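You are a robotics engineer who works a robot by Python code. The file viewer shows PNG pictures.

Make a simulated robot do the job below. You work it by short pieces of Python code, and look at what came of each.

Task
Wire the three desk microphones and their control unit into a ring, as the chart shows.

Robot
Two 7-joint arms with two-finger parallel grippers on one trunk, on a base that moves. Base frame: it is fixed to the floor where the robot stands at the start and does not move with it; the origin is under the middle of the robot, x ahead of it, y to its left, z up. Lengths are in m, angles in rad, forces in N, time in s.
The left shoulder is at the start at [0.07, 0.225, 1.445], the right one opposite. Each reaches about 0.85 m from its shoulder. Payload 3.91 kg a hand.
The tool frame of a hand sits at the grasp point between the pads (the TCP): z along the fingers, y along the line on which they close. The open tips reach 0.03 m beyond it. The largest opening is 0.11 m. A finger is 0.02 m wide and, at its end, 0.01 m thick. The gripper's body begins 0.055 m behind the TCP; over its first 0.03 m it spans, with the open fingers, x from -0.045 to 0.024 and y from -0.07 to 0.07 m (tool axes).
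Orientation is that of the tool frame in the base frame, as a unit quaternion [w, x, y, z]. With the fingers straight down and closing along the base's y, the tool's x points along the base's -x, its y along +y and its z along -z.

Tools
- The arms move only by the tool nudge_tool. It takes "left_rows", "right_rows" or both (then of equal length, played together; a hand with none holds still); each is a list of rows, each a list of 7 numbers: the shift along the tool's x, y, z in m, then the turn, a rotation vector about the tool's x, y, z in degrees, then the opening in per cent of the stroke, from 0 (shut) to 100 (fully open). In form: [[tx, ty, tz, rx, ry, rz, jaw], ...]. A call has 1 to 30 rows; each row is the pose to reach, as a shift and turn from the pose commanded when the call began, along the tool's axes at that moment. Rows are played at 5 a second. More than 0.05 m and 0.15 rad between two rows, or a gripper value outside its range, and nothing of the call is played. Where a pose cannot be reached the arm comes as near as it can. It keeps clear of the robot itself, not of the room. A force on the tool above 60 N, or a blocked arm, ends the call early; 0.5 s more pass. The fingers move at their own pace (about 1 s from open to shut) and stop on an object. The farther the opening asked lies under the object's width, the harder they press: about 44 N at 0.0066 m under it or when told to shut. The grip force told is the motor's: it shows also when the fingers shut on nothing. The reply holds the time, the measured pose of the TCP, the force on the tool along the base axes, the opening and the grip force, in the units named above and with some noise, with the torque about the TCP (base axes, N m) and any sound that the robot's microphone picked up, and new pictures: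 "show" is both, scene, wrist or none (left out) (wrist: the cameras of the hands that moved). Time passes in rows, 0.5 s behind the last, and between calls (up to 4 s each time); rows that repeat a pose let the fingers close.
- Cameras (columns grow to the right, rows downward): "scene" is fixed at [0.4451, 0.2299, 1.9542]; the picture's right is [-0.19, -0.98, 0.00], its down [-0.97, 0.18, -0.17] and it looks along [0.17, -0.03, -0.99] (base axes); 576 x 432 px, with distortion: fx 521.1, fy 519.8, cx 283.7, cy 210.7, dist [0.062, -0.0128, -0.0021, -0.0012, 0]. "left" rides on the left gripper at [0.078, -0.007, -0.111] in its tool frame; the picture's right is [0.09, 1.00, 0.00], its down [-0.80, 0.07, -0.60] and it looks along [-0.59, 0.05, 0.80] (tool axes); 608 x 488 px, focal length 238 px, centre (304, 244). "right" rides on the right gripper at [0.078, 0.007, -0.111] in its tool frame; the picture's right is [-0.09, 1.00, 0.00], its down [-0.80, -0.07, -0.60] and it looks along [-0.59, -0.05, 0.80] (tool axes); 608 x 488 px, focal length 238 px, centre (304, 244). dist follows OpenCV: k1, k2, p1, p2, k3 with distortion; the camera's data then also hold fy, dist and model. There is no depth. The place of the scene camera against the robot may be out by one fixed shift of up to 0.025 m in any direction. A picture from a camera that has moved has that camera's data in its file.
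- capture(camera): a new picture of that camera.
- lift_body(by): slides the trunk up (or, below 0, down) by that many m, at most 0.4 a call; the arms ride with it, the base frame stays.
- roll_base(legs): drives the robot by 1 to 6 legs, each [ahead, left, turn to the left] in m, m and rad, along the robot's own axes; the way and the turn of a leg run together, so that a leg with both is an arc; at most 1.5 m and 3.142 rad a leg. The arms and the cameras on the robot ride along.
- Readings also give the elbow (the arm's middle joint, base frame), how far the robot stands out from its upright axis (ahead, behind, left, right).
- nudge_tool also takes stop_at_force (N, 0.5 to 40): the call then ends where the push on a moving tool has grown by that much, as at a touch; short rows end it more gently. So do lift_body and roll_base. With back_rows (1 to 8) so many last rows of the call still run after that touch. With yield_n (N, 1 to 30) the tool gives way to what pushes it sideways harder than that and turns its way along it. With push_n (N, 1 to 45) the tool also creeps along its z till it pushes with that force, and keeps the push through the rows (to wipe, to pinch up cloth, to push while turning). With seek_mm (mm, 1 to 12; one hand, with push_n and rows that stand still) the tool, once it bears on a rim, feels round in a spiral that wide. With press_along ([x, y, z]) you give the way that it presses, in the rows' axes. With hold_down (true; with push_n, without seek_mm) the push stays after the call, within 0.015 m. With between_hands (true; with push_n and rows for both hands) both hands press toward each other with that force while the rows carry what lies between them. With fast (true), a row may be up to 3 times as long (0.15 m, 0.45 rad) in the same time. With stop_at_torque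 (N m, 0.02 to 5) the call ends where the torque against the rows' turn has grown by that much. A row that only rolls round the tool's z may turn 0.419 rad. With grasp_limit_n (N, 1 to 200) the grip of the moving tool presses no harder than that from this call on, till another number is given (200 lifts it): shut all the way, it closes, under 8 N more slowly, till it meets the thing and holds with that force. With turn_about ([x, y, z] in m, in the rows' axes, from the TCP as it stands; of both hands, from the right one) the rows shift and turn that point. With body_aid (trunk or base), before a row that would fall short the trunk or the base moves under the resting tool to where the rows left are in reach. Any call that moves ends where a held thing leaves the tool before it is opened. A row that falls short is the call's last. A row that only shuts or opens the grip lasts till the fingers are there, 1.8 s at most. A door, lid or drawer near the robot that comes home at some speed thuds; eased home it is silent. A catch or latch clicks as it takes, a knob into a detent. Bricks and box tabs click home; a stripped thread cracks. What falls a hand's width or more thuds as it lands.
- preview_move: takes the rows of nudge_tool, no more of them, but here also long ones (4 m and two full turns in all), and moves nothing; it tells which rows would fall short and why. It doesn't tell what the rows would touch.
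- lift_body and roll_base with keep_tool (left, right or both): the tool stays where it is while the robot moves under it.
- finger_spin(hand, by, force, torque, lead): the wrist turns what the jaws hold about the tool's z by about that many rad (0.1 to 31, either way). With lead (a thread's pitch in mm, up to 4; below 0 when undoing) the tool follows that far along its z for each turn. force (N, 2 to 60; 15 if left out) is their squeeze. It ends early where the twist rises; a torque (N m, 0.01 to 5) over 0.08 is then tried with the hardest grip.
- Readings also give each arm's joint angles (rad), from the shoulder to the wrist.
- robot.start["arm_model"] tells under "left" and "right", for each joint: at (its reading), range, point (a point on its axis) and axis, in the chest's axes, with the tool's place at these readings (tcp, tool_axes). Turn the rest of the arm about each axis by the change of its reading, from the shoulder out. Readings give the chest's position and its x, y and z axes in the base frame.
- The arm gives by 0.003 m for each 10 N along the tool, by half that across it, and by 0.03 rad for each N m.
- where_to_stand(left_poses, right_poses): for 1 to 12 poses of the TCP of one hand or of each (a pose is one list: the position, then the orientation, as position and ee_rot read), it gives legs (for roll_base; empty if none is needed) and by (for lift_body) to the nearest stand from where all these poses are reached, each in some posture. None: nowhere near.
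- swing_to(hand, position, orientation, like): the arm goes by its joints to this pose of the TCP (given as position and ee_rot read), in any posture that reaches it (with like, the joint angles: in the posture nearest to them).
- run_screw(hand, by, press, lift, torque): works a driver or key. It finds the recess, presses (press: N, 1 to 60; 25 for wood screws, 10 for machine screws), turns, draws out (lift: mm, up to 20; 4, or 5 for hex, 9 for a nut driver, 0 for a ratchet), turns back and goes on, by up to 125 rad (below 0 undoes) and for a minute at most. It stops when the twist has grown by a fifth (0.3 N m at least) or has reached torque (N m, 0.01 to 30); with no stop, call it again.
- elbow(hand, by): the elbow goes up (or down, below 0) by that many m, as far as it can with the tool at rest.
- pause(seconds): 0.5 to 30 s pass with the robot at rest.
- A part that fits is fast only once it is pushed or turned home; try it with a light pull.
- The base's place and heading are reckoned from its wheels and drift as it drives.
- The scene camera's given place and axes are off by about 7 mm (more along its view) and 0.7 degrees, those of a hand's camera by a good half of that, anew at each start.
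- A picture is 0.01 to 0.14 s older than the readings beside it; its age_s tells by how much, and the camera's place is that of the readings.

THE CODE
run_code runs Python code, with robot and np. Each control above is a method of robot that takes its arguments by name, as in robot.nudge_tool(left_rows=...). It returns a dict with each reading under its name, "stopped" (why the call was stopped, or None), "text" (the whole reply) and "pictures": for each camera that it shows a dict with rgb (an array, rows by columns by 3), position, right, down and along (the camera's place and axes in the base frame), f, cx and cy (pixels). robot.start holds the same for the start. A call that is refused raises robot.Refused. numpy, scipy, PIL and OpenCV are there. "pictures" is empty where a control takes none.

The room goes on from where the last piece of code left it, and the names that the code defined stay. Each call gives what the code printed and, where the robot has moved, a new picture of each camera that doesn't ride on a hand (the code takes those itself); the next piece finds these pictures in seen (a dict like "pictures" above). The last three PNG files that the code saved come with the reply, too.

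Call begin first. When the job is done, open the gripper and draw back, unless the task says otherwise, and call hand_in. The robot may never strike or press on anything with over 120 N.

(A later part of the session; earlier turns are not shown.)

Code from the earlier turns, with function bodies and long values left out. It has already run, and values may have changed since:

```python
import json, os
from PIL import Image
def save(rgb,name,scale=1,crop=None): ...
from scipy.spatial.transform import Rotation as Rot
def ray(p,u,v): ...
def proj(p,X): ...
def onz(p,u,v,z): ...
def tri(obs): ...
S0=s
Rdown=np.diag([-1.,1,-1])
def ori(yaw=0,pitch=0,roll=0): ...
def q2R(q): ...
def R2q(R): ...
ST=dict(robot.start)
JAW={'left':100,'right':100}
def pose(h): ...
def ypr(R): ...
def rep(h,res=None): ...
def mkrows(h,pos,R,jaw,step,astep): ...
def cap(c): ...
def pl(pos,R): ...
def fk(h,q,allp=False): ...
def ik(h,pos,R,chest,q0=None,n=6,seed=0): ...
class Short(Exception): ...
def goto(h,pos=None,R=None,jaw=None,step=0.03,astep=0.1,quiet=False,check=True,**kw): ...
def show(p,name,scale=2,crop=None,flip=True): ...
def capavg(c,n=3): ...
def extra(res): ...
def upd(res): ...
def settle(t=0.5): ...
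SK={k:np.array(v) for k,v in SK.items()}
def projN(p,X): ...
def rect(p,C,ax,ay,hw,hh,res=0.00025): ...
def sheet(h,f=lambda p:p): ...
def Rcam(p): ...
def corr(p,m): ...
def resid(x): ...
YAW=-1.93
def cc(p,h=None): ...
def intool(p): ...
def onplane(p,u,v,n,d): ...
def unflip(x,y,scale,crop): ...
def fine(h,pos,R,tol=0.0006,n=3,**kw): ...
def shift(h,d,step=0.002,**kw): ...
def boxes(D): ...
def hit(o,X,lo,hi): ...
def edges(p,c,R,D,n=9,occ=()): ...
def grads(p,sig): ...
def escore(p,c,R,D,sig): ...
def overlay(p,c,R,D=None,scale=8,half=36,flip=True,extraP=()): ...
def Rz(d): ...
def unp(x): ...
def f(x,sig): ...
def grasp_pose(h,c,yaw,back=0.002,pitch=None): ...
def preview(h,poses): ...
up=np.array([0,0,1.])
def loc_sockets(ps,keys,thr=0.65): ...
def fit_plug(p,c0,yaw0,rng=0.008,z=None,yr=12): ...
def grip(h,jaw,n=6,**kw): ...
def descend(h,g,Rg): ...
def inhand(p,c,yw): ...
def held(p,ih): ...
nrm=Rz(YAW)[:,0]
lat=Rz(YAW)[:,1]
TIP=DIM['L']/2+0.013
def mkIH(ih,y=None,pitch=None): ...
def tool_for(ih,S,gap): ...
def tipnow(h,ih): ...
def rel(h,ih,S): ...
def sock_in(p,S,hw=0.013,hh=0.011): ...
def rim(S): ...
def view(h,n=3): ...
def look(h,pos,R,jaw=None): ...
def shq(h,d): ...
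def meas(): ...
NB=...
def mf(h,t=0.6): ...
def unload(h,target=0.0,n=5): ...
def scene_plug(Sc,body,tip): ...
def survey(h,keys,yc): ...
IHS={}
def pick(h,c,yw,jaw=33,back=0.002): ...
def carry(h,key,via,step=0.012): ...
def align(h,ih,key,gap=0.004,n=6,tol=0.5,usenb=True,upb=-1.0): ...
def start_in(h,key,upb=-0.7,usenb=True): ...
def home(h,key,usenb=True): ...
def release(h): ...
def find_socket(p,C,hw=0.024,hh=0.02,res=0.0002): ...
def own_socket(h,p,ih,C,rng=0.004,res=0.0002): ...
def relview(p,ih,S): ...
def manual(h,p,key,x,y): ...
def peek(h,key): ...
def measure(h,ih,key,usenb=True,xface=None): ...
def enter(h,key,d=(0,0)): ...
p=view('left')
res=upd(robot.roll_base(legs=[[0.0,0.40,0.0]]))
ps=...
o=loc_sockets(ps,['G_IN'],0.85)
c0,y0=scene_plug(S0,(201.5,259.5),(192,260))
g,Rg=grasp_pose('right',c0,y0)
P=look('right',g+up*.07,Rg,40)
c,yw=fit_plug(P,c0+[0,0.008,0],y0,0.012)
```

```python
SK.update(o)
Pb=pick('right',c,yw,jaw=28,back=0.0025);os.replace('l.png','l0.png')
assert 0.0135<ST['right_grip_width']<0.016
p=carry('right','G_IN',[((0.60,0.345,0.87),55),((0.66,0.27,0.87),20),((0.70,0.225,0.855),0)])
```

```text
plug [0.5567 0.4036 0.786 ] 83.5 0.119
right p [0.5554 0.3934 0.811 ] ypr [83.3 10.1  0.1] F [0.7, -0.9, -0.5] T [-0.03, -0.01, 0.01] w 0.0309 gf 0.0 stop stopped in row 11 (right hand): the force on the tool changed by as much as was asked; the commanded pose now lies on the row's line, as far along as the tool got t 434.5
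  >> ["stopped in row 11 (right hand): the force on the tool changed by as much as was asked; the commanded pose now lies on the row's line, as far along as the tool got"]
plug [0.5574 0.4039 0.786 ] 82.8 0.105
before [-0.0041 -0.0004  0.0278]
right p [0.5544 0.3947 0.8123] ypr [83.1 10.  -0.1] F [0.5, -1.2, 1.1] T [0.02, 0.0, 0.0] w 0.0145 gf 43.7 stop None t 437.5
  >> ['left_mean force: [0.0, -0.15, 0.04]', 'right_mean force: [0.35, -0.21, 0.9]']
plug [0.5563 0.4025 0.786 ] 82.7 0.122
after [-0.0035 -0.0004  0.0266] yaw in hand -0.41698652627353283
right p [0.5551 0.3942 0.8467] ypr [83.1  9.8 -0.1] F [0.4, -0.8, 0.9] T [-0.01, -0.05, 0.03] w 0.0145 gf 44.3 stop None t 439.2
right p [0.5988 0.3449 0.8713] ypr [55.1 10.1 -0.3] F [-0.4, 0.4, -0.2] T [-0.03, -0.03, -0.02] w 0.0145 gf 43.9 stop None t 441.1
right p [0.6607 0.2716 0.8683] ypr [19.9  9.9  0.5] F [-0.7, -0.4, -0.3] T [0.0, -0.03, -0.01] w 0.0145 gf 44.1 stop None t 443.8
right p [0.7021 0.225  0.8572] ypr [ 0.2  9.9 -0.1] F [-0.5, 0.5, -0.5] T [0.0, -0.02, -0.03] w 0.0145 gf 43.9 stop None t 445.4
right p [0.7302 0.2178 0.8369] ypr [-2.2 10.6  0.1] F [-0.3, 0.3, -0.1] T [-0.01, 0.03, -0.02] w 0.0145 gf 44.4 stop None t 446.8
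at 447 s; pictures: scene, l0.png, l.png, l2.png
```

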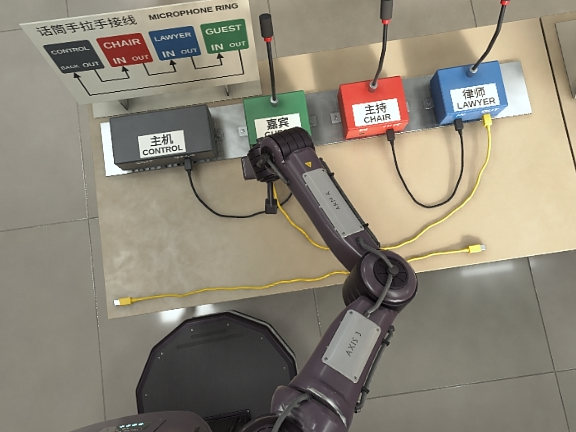

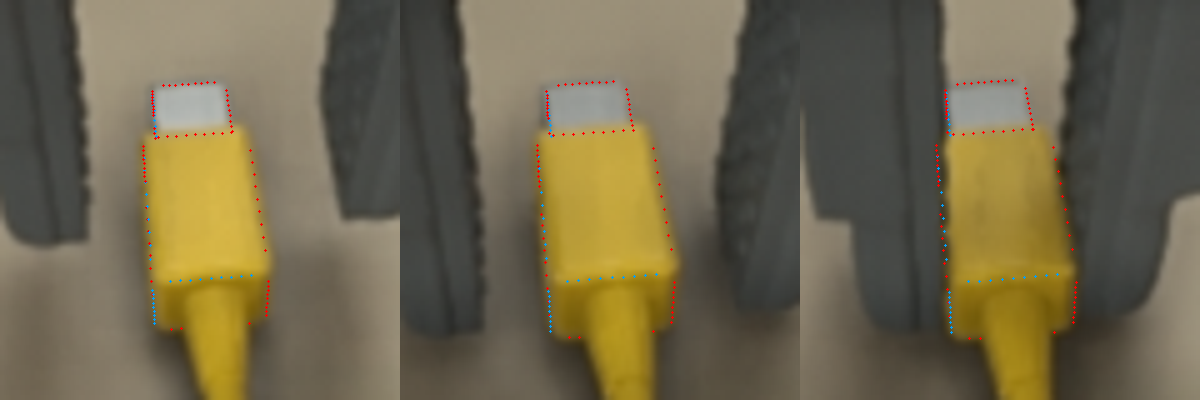

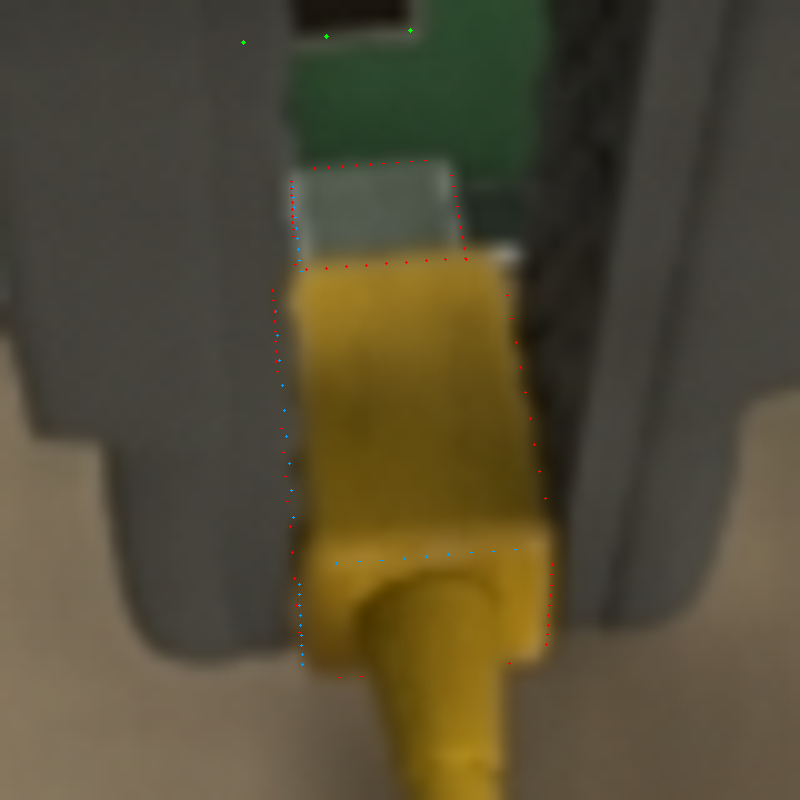

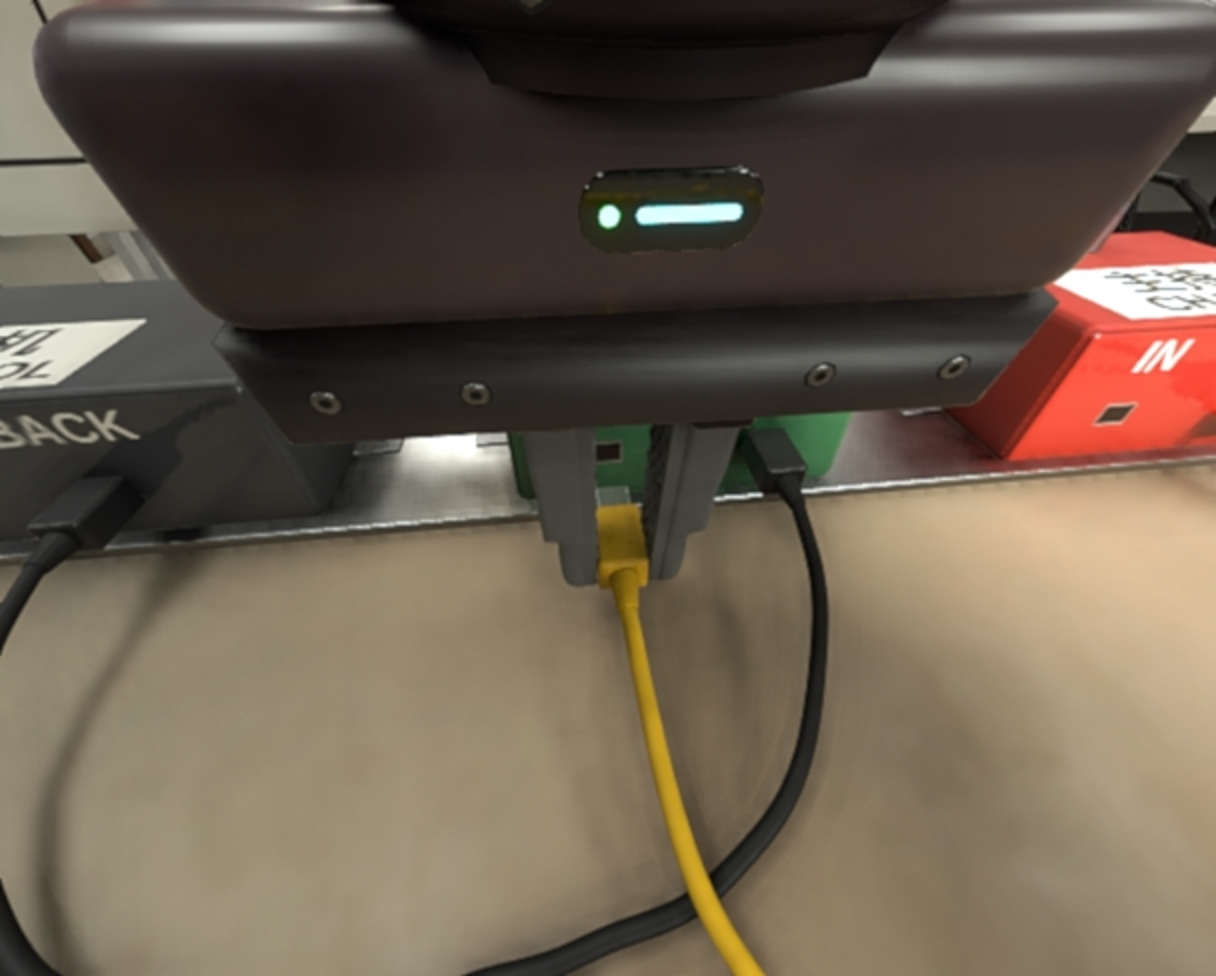

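```python
IHS['right']=(np.array([-0.0038,-0.0004,0.0272]),IHS['right'][1])
def approach(h,key,gap=0.0045):
    ih=IHS[h];p=view(h);e=(relview(p,ih,SK[key])+rel(h,ih,SK[key]))/2;print('from',e)
    d=-nrm*(e[0]/1000+gap)-lat*e[1]/1000-up*(e[2]+1.6)/1000
    Rc=pose(h)[1];Rw=Rz(YAW)@ih[1].T;rv=np.degrees(Rot.from_matrix(Rc.T@Rw).as_rotvec());t=Rc.T@d
    upd(robot.nudge_tool(**{h+'_rows':[[*map(float,t*k/4),*map(float,rv*k/4),JAW[h]] for k in range(1,5)]},turn_about=[float(v) for v in ih[0]+ih[1][:,0]*TIP]))
    return peek(h,key)
p=approach('right','G_IN');rep('right')
```

```text
from [-20.3193  -1.065   -1.7024]
rel to SK [-6.1289 -1.5842 -3.0546] by tcp [-5.2623  0.7641 -2.8945]
right p [0.7445 0.2184 0.8352] ypr [-1.7  9.9  0.1] F [0.4, -0.3, -0.4] T [0.0, -0.02, 0.02] w 0.0145 gf 44.4 stop None t 449.0
at 449 s; pictures: scene, l.png
```

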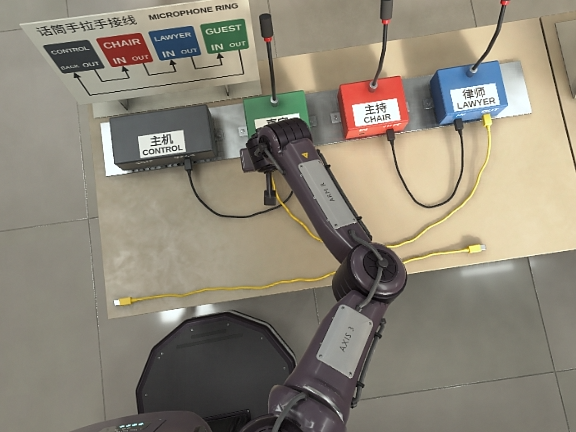

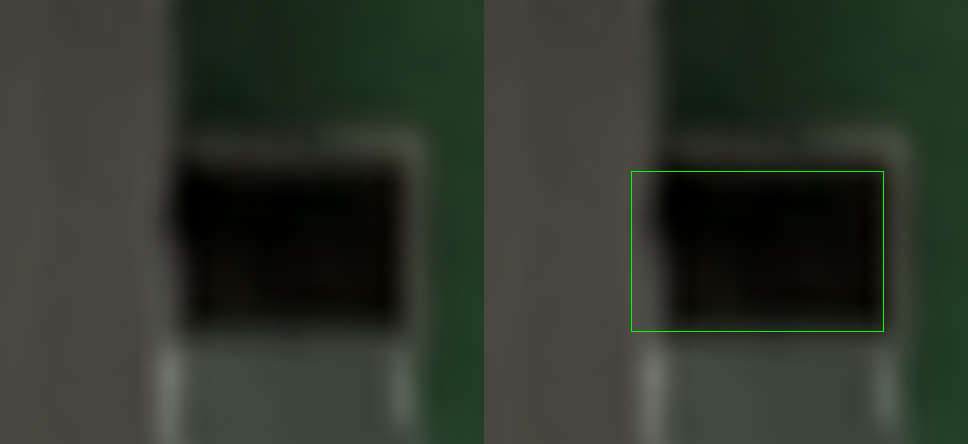

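```python
shq('right',nrm*0.002+up*0.0004-lat*0.0002)
enter('right','G_IN')
```

```text
right p [0.7518 0.2184 0.8373] ypr [-1.7  9.8  0. ] F [-2.2, -1.5, 4.3] T [-0.04, -0.06, -0.06] w 0.0145 gf 43.9 stop stopped in row 9 (right hand): the force on the tool changed by as much as was asked; the commanded pose now lies on the row's line, as far along as the tool got t 451.9
  >> ["stopped in row 9 (right hand): the force on the tool changed by as much as was asked; the commanded pose now lies on the row's line, as far along as the tool got"]
  meanF (n,lat,up) [-2.3 -1.1  3.8] []
  rel mm (gap,left,up) [ 2.1  0.4 -0.8] score 1.0 S [0.7837 0.2161 0.8119] plug ypr [-1.7 -0.3 -0.1]
at 452 s; pictures: scene, l0.png
```

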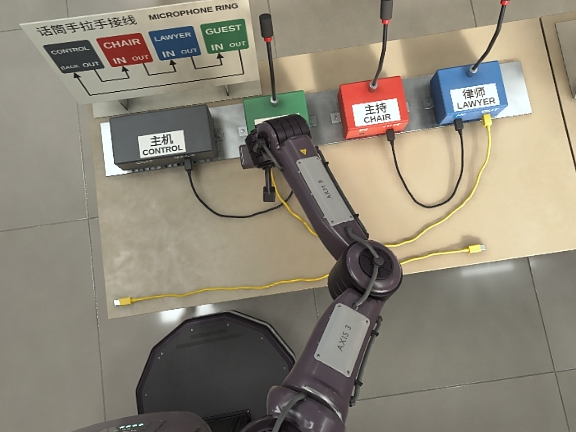

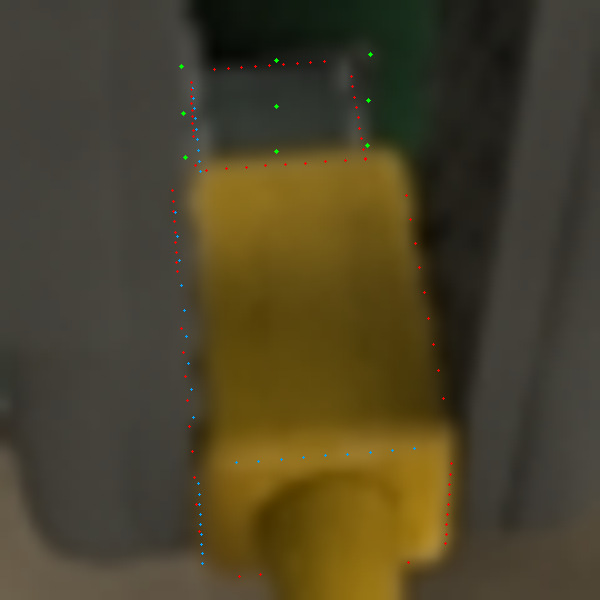

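```python
shq('right',up*0.0011-lat*0.0003);f_=mf('right')
shift('right',nrm*0.006,step=0.001,stop_at_force=6);f_=mf('right')
e,p,S,sc=measure('right',IHS['right'],'G_IN',False)
save(overlay(p,*held(p,IHS['right']),half=30,scale=10,extraP=rim(S)),'l0.png')
if e[0]>4.5 and abs(f_@lat)<4 and abs(f_[2])<5: home('right','G_IN',False)
```

```text
meanF (n,lat,up) [-1.  -0.2  2.1] []
right p [0.757  0.2173 0.8382] ypr [-1.7  9.3  0. ] F [-5.3, 1.0, 0.9] T [0.01, 0.11, 0.04] w 0.0145 gf 43.9 stop None t 454.8
  meanF (n,lat,up) [-4.7  0.2  1. ] []
  rel mm (gap,left,up) [ 6.7 -0.2 -1.4] score 1.0 S [0.7832 0.2161 0.8119] plug ypr [-1.6 -0.7 -0. ]
right p [0.7631 0.217  0.8371] ypr [-1.6  9.2 -0.1] F [-9.8, -0.1, 4.1] T [-0.01, 0.11, -0.03] w 0.0145 gf 44.5 stop None t 457.7
  >> ['heard: snap']
  meanF (n,lat,up) [-8.9  0.2  4.4] []
right p [0.7636 0.217  0.8372] ypr [-1.6  9.2 -0.1] F [-10.8, 1.8, 4.2] T [0.04, 0.14, 0.03] w 0.0145 gf 43.8 stop None t 459.0
  meanF (n,lat,up) [-11.1   0.3   4.6] []
right p [0.7634 0.2163 0.838 ] ypr [-1.5  8.7 -0.1] F [-14.6, 1.9, 3.7] T [0.05, 0.25, 0.03] w 0.0145 gf 44.1 stop None t 460.2
  meanF (n,lat,up) [-14.9   0.9   3.5] []
  rel mm (gap,left,up) [13.  -1.3 -1.3] score 1.0 S [0.7833 0.2161 0.8119] plug ypr [-1.4 -1.3 -0. ]
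SNAP True
  meanF (n,lat,up) [-14.7   0.8   3.6] []
  meanF (n,lat,up) [-7.9 -0.3  3.6] []
  meanF (n,lat,up) [-0.6 -1.2 -0.3] []
  meanF (n,lat,up) [ 2.2 -0.4 -1. ] []
  rel mm (gap,left,up) [12.8  0.3 -0.8] score 1.0 S [0.7832 0.2161 0.8119] plug ypr [-1.6 -0.3  0.1]
  meanF (n,lat,up) [ 2.9  0.4 -1.1] []
  meanF (n,lat,up) [ 0.6 -0.6 -0. ] []
at 466 s; pictures: scene, l0.png, l.png
```

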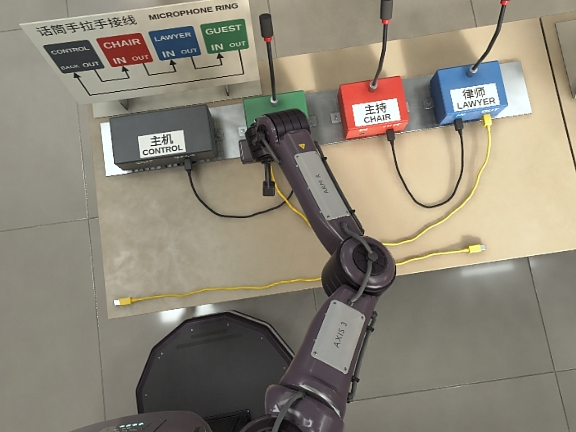

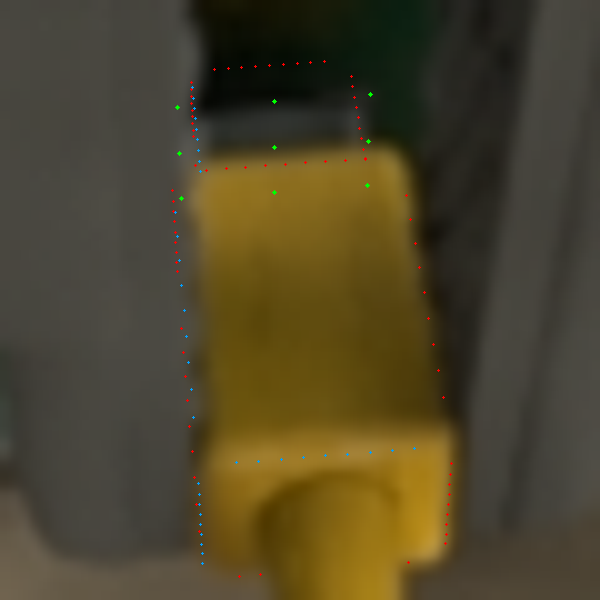

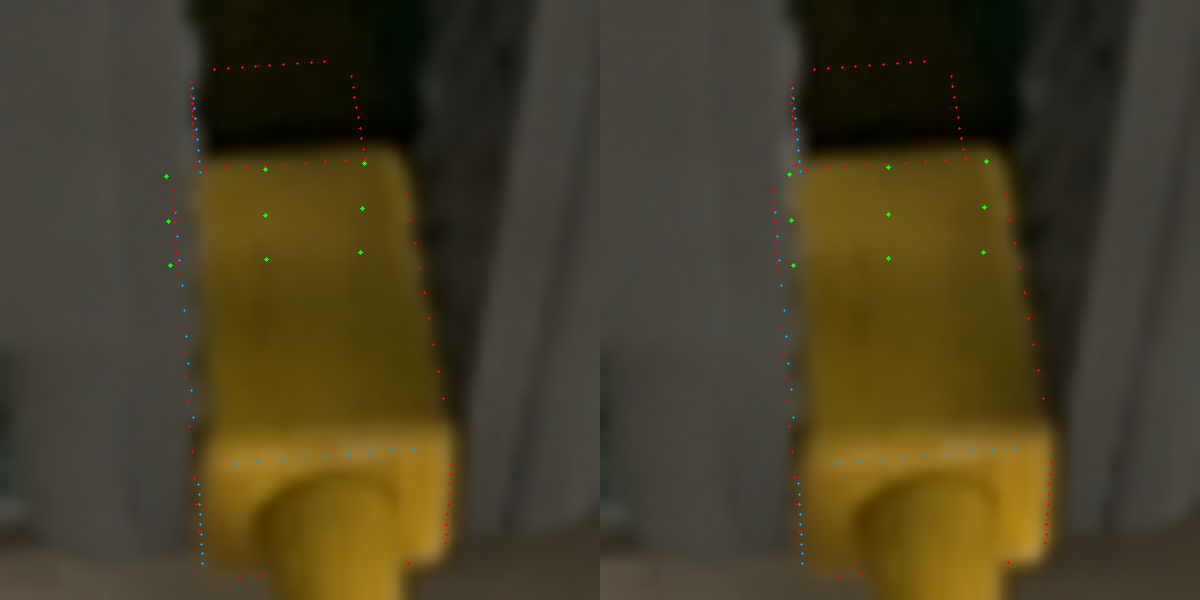

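```python
release('right')
goto('right',(0.70,0.35,0.92),ori(5,20))
ps=[look('right',(0.70,0.43,0.90),ori(12,25),100),look('right',(0.73,0.49,0.885),ori(-2,30)),look('right',(0.745,0.49,0.90),ori(-2,10)),look('right',(0.70,0.53,0.90),ori(-8,25))]
o=loc_sockets(ps,['K_OUT'],0.8)
save(np.clip(2*np.hstack([rect(p,SK['K_OUT'],(0,-1,0),(0,0,-1),0.02,0.014,0.0002) for p in ps]),0,255),'l0.png')
c0,y0=scene_plug(S0,(313/2.5,752/2.5),(291/2.5,755/2.5));print(c0,y0)
g,Rg=grasp_pose('right',c0,y0)
goto('right',(0.60,0.54,0.91),ori(45,10))
preview('right',[(g+up*.07,Rg),(g,Rg),(g+up*.03,Rg),((0.62,0.54,0.87),ori(45,10)),((0.72,0.49,0.84),ori(-2,10)),((0.775,0.49,0.84),ori(-2,10))])
P=look('right',g+up*.07,Rg,40);rep('right');print(ST['right_joint angles'])
c,yw=fit_plug(P,c0,y0,0.012);show(P,'l.png',2);save(overlay(P,c,Rz(yw)),'r.png')
```

```text
right p [0.7627 0.2173 0.8384] ypr [-1.8  9.6 -0.1] F [-0.2, 0.4, -0.2] T [-0.01, -0.02, -0.02] w 0.0308 gf 0.0 stop None t 468.1
  >> ['left_mean force: [-0.02, 0.0, 0.01]', 'right_mean force: [-0.04, -0.21, 0.17]']
right p [0.7565 0.2164 0.8925] ypr [-1.8  9.6 -0.1] F [0.1, -0.4, -0.3] T [0.01, 0.0, -0.03] w 0.0308 gf 0.0 stop None t 470.0
right p [0.7008 0.3497 0.9205] ypr [ 4.9 19.7 -0. ] F [0.3, -0.8, 0.0] T [-0.02, 0.0, 0.0] w 0.0308 gf 0.0 stop None t 472.1
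K_OUT [0.7885 0.4888 0.8126] d [-0.0012 -0.0027 -0.0002] [0.001  0.0008 0.001  0.0007]
[0.5042 0.579  0.79  ] 86.70829020383088
right p [0.6015 0.5405 0.9111] ypr [44.9  9.7 -0.5] F [-0.1, -0.2, 0.0] T [0.04, -0.01, 0.02] w 0.1103 gf 0.0 stop None t 481.1
every row is in reach
right p [0.5014 0.5719 0.8824] ypr [86.8 10.5  0.1] F [0.1, -0.1, -0.3] T [0.04, 0.01, 0.01] w 0.0434 gf 0.1 stop None t 483.8
[1.122, 0.187, -1.705, 1.686, -1.197, -0.454, 1.464]
plug [0.4949 0.5863 0.786 ] 89.0 0.145
at 484 s; pictures: scene, l0.png, l.png, r.png
```

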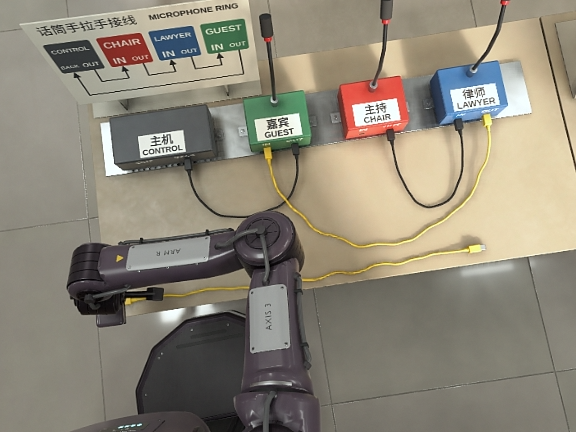

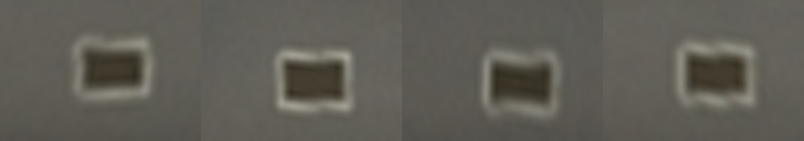

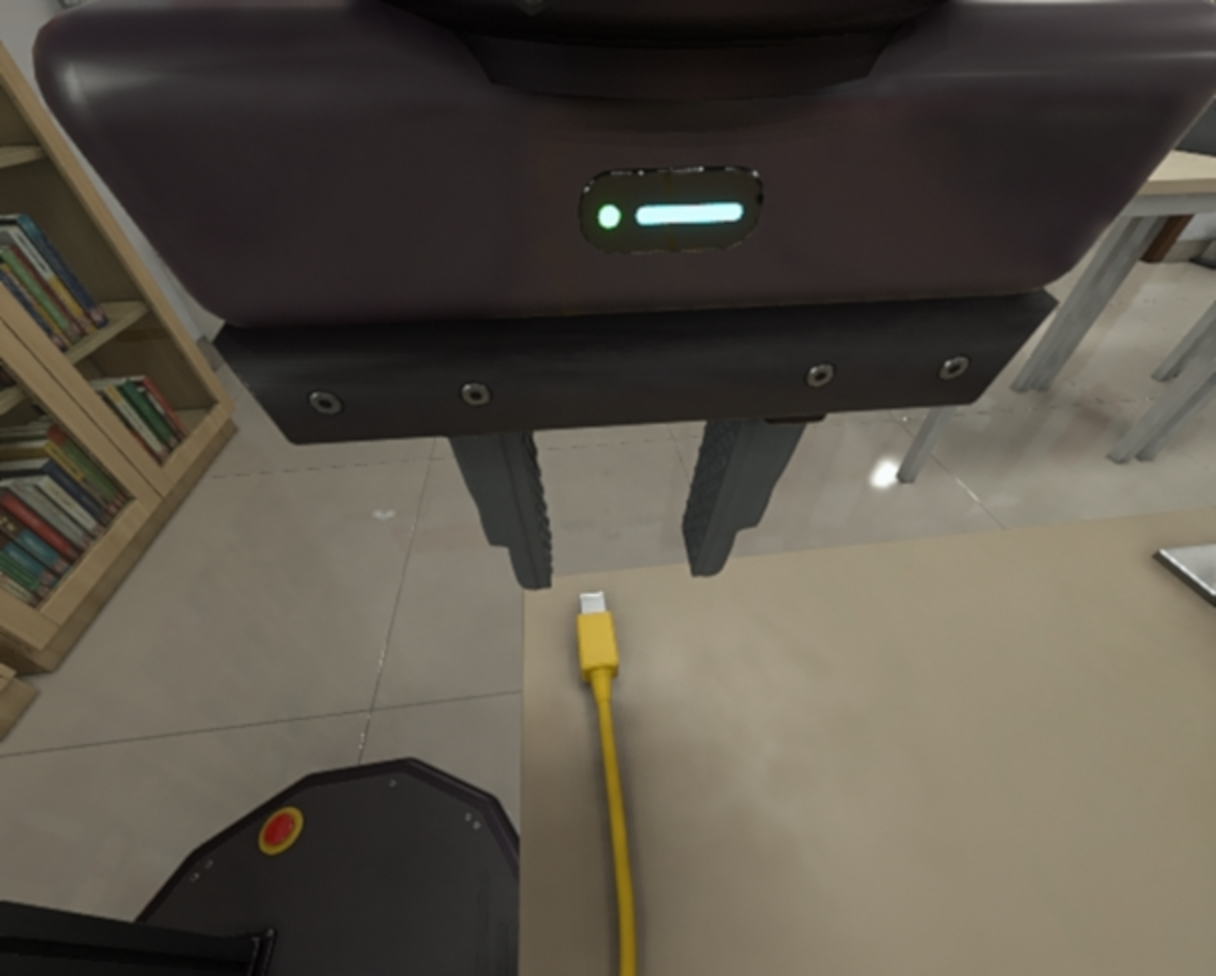

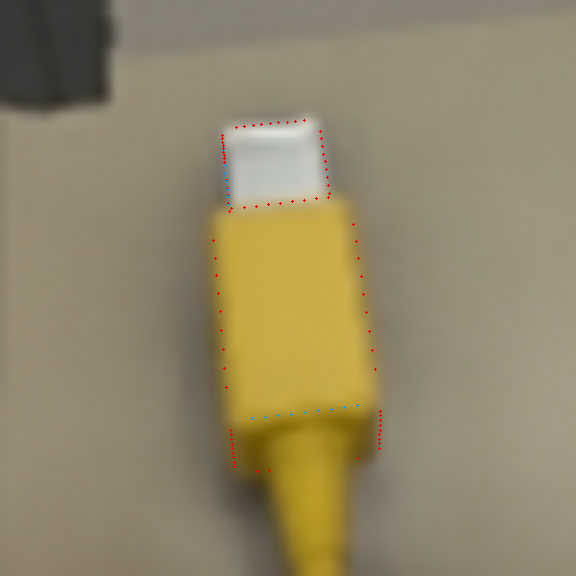

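```python
SK.update(o)
Pb=pick('right',c,yw,jaw=28,back=0.0025);os.replace('l.png','l0.png')
assert 0.0135<ST['right_grip_width']<0.016
p=carry('right','K_OUT',[((0.58,0.585,0.86),60),((0.66,0.55,0.86),25),((0.71,0.50,0.85),2)])
```

```text
plug [0.4938 0.586  0.786 ] 87.8 0.118
right p [0.4929 0.5776 0.8118] ypr [87.6  9.7  0.4] F [0.4, 0.1, 0.7] T [-0.02, 0.0, -0.01] w 0.0303 gf 0.1 stop stopped in row 14 (right hand): the force on the tool changed by as much as was asked; the commanded pose now lies on the row's line, as far along as the tool got t 489.5
  >> ["stopped in row 14 (right hand): the force on the tool changed by as much as was asked; the commanded pose now lies on the row's line, as far along as the tool got"]
plug [0.4954 0.5894 0.786 ] 87.8 0.102
before [-0.0048 -0.0016  0.0285]
right p [0.4932 0.5775 0.8123] ypr [87.8 10.2  0.4] F [-0.4, 0.9, 0.3] T [0.01, 0.01, -0.01] w 0.0148 gf 43.9 stop None t 492.1
  >> ['left_mean force: [0.18, -0.06, -0.01]', 'right_mean force: [-0.09, 0.04, 0.09]']
plug [0.4946 0.5875 0.786 ] 87.8 0.121
after [-0.0031 -0.0006  0.0266] yaw in hand 0.11273524323381423
right p [0.4932 0.5776 0.8475] ypr [87.6 10.2  0.4] F [-0.8, 0.3, 0.1] T [0.01, 0.0, -0.02] w 0.0148 gf 43.9 stop None t 493.8
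right p [0.5795 0.5842 0.8607] ypr [60.1 10.  -0.4] F [-0.3, -0.2, -0.3] T [0.03, -0.02, 0.0] w 0.0148 gf 43.7 stop None t 496.2
right p [0.6604 0.5517 0.8591] ypr [24.9  9.7 -0. ] F [-0.6, 0.5, -0.2] T [0.01, -0.01, 0.03] w 0.0148 gf 44.4 stop None t 498.1
right p [0.7088 0.5004 0.8487] ypr [ 1.8 10.2 -0. ] F [0.9, 0.2, -0.3] T [0.03, 0.02, -0.01] w 0.0148 gf 44.3 stop None t 500.1
right p [0.736  0.4919 0.8375] ypr [-1.7  9.8  0.1] F [0.2, 0.4, 0.2] T [0.02, -0.02, 0.01] w 0.0148 gf 43.8 stop None t 501.2
at 502 s; pictures: scene, l0.png, l.png, l2.png
```

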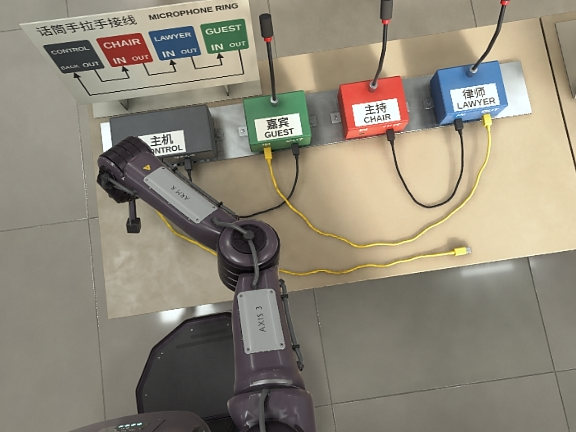

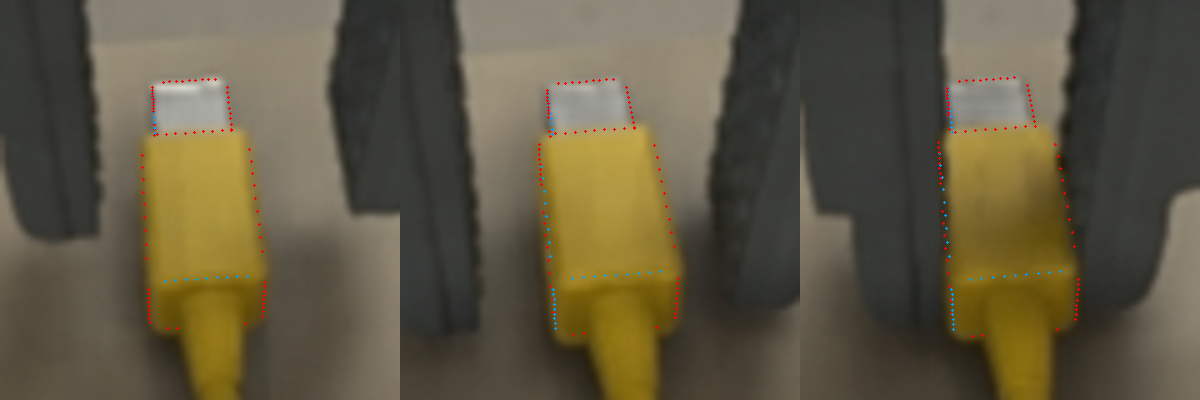

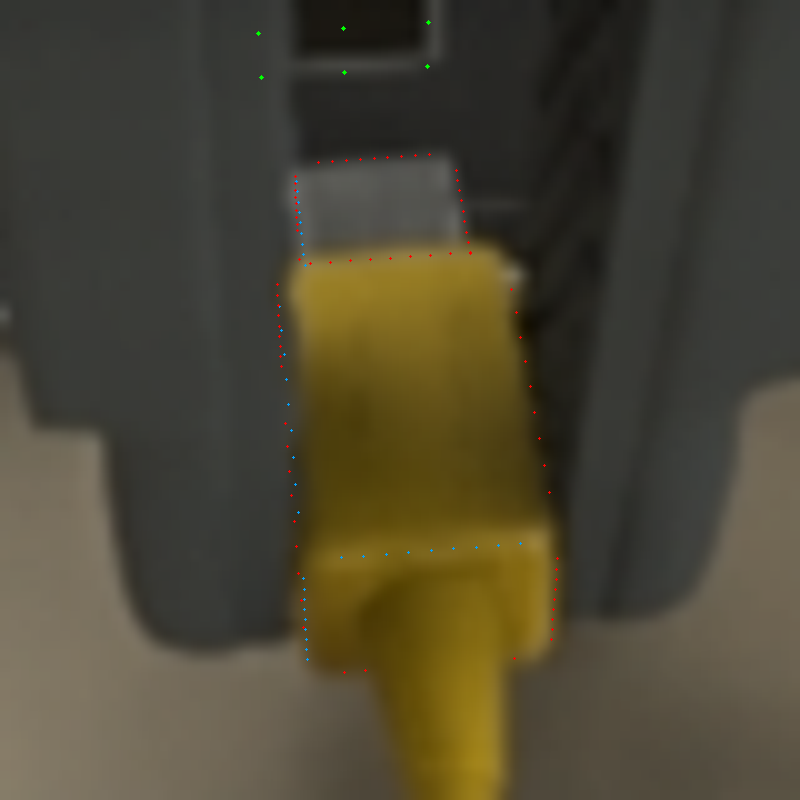

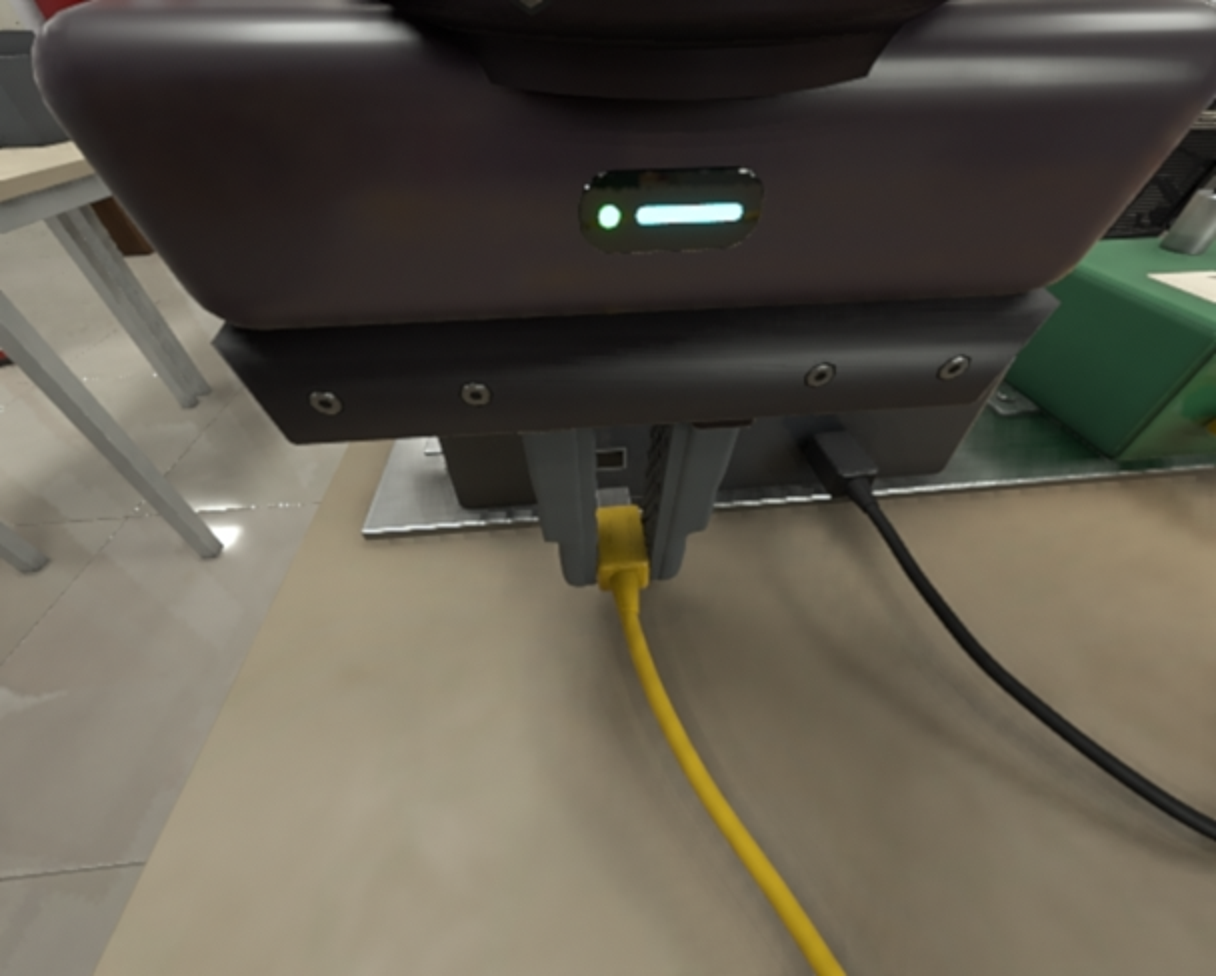

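```python
IHS['right']=(np.array([-0.0037,-0.0004,0.0273]),IHS['right'][1])
p=approach('right','K_OUT');rep('right')
save(np.clip(np.array(Image.open('l.png')).astype(float)*2.2,0,255),'l.png')
```

```text
from [-18.832    0.1423  -0.4927]
rel to SK [-3.2411  0.4833 -0.4992] by tcp [-3.0653 -0.1024 -0.4884]
right p [0.7515 0.4902 0.8383] ypr [-1.6 10.3 -0.1] F [0.6, -0.7, 0.4] T [0.0, 0.02, 0.0] w 0.0148 gf 44.6 stop None t 503.4
at 503 s; pictures: scene, l.png
```

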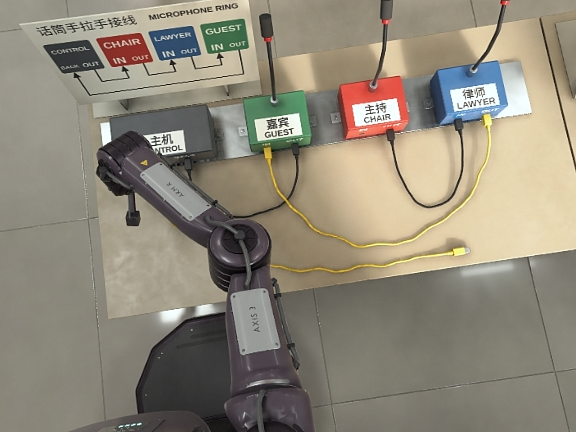

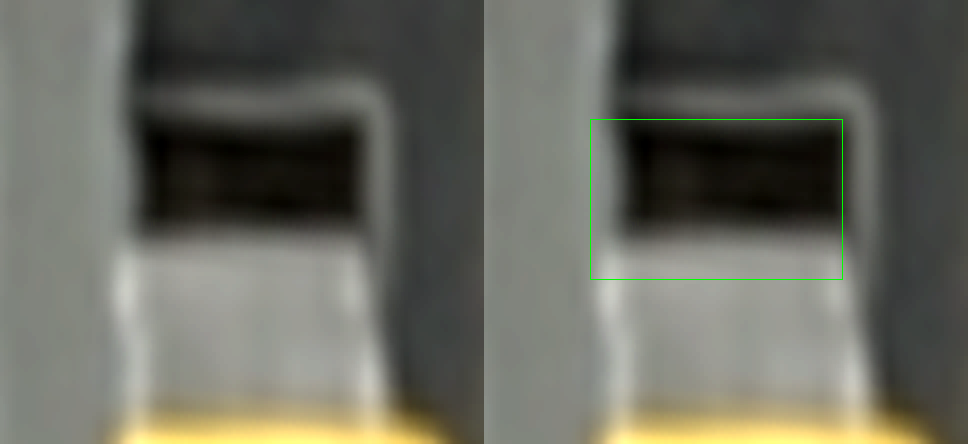

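```python
enter('right','K_OUT',(-0.0002,0.0003))
```

```text
right p [0.7627 0.4909 0.8367] ypr [-1.5 10.   0. ] F [-3.3, 0.2, -1.9] T [-0.04, 0.16, -0.03] w 0.0148 gf 44.1 stop None t 506.7
  meanF (n,lat,up) [-3.3 -0.7 -1.4] []
  rel mm (gap,left,up) [ 8.8 -0.9  0.3] score 1.0 S [0.7892 0.4888 0.8126] plug ypr [-1.7 -0.  -0.1]
right p [0.7689 0.49   0.8367] ypr [-1.6  9.8 -0.1] F [-9.2, -1.6, -0.9] T [-0.01, 0.27, -0.02] w 0.0148 gf 44.1 stop None t 509.4
  meanF (n,lat,up) [-9.4 -1.1 -0.9] ['heard: snap']
right p [0.7707 0.4905 0.8378] ypr [-1.5  9.5  0. ] F [-11.0, -0.2, -1.4] T [0.0, 0.27, -0.01] w 0.0148 gf 44.1 stop None t 510.7
  meanF (n,lat,up) [-12.3  -0.5  -0.7] []
  rel mm (gap,left,up) [15.  -1.4 -1.1] score 1.0 S [0.7877 0.4888 0.8126] plug ypr [-1.3 -0.6 -0.1]
SNAP True
  meanF (n,lat,up) [-11.4  -0.1  -0.8] []
  meanF (n,lat,up) [-4.  -0.4 -2.2] []
  meanF (n,lat,up) [ 1.6  1.3 -2.8] []
  rel mm (gap,left,up) [15.3 -0.1 -1.8] score 1.0 S [0.788  0.4888 0.8126] plug ypr [-1.5  0.1  0.1]
  meanF (n,lat,up) [ 2.4  1.5 -3. ] []
  meanF (n,lat,up) [ 1.6  1.8 -2.8] []
at 516 s; pictures: scene, l0.png, l.png
```

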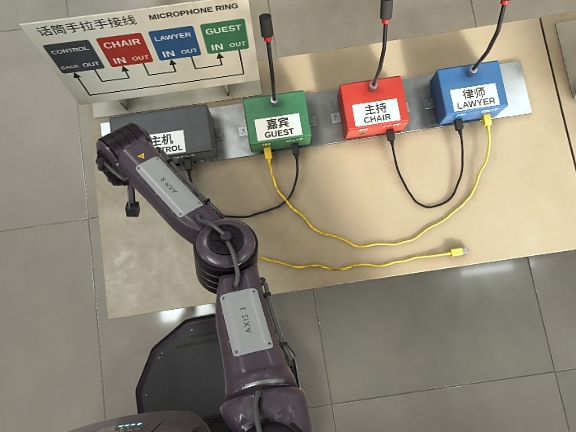

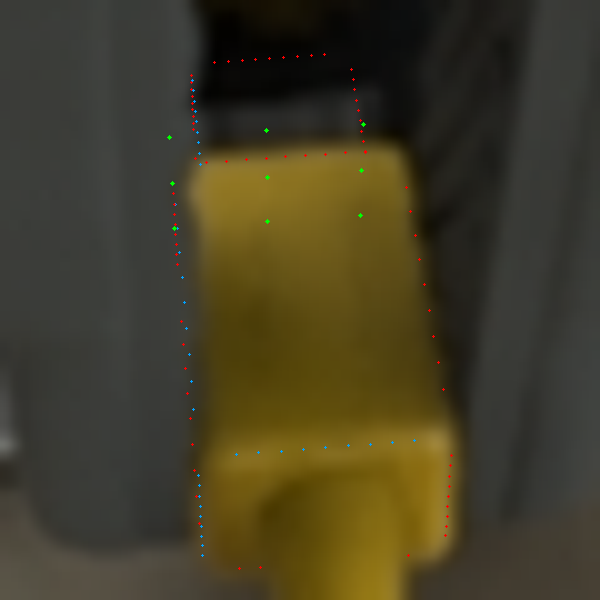

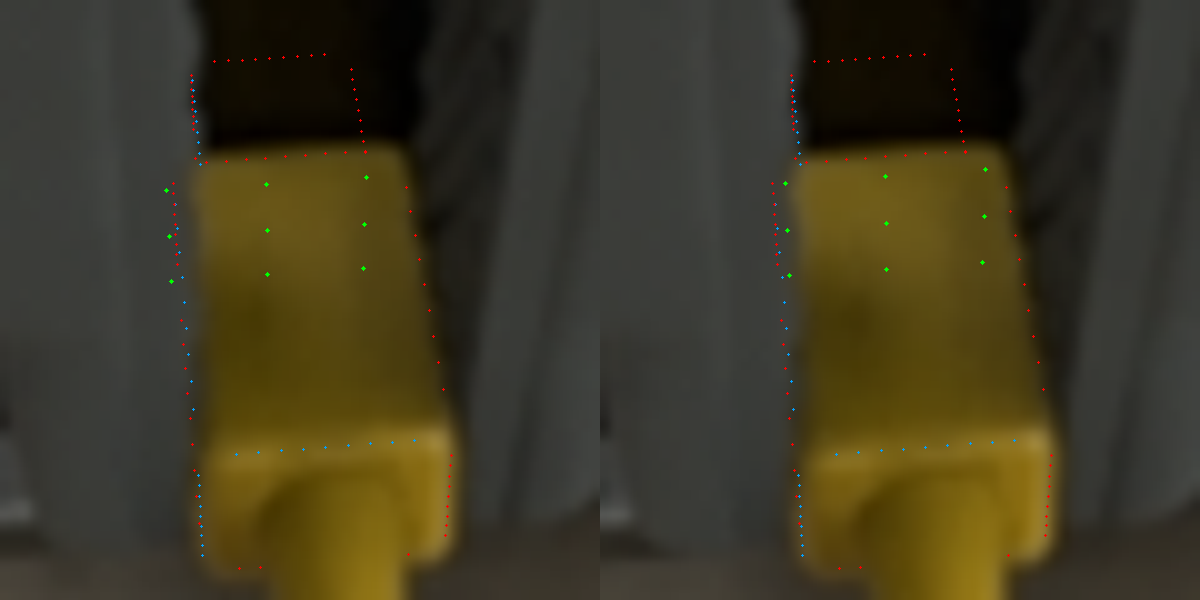

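```python
release('right')
goto('right',(0.68,0.40,0.96),ori(10,15))
goto('right',(0.56,0.20,1.03),ori(20,20))
goto('left',(0.60,0.66,1.0),ori(-30,15))
res=upd(robot.roll_base(legs=[[-0.005,-0.60,0.0]]));print(extra(res),ST['robot x, y, heading'],ST['chest position'],ST['stands out']);rep('left');rep('right')
ps=[look('left',(0.70,0.06,0.90),ori(-12,25),100),look('left',(0.72,0.0,0.885),ori(-2,30)),look('left',(0.735,0.0,0.90),ori(-2,10)),look('left',(0.70,-0.05,0.90),ori(10,25)),look('left',(0.71,0.01,0.89),ori(-2,40))]
o=loc_sockets(ps,['C_IN'],0.85)
save(np.clip(np.hstack([rect(p,SK['C_IN'],(0,-1,0),(0,0,-1),0.02,0.014,0.0002) for p in ps]),0,255),'l0.png')
c0,y0=scene_plug(S0,(456,252),(466,251.5));print(c0,y0)
g,Rg=grasp_pose('left',c0,y0)
goto('left',(0.60,-0.08,0.91),ori(-50,10))
preview('left',[(g+up*.07,Rg),(g,Rg),(g+up*.03,Rg),((0.60,-0.1,0.87),ori(-45,10)),((0.71,0.0,0.84),ori(-2,10)),((0.76,0.0,0.84),ori(-2,10))])
P=look('left',g+up*.07,Rg,40);rep('left');print(ST['left_joint angles'])
c,yw=fit_plug(P,c0,y0,0.012);show(P,'l.png',2);save(overlay(P,c,Rz(yw)),'r.png')
```

```text
right p [0.7701 0.489  0.8372] ypr [-1.7 10.6  0. ] F [0.3, 0.1, -0.1] T [0.03, 0.03, -0.02] w 0.0307 gf 0.1 stop None t 517.7
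  >> ['left_mean force: [-0.09, -0.02, -0.02]', 'right_mean force: [-0.06, 0.34, 0.08]']
right p [0.766  0.4902 0.8921] ypr [-1.7 10.6  0. ] F [0.6, 1.1, -0.3] T [0.01, 0.01, -0.01] w 0.0307 gf 0.0 stop None t 519.6
right p [0.6764 0.4021 0.961 ] ypr [ 9.6 14.9 -0.2] F [0.0, -0.8, -0.2] T [-0.03, 0.03, 0.0] w 0.0307 gf 0.0 stop None t 521.1
right p [0.5616 0.1955 1.0304] ypr [20.3 20.  -0.1] F [-0.3, -0.3, 0.6] T [0.02, -0.01, 0.02] w 0.0307 gf 0.1 stop None t 524.1
left p [0.6001 0.6605 1.0022] ypr [-29.8  15.   -0.1] F [0.2, -0.1, -0.5] T [0.02, 0.02, 0.01] w 0.0306 gf 0.1 stop None t 526.5
[] [0.1689, -0.0758, 0.007] [0.1755, -0.0802, 1.321] [0.467, 0.265, 0.52, 0.594]
left p [0.6013 0.0829 1.0016] ypr [-30.   14.9   0.1] F [-0.3, 0.1, -0.5] T [0.01, 0.0, -0.01] w 0.0306 gf 0.0 stop None t 530.7
right p [ 0.5592 -0.3818  1.0302] ypr [20.1 20.   0.1] F [0.1, 0.0, -0.2] T [-0.03, 0.0, -0.01] w 0.0307 gf 0.1 stop None t 530.7
C_IN [0.7794 0.0116 0.8122] d [ 0.0047  0.0056 -0.0009] [0.0018 0.001  0.0016 0.0003 0.0007]
[ 0.4725 -0.1576  0.79  ] -97.81703885075152
left p [ 0.5996 -0.0824  0.9107] ypr [-50.   10.2  -0.3] F [-1.0, 0.1, -0.1] T [-0.01, 0.02, -0.01] w 0.1095 gf 0.1 stop None t 542.5
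every row is in reach
left p [ 0.4739 -0.1507  0.8824] ypr [-97.6   9.8   0. ] F [-0.1, 1.0, -1.2] T [-0.01, 0.0, -0.01] w 0.0438 gf 0.2 stop None t 545.1
[1.333, 0.103, -1.962, 1.766, -1.026, -0.298, 1.459]
plug [ 0.4795 -0.1506  0.786 ] -93.2 0.133
at 545 s; pictures: scene, l0.png, l.png, r.png
```

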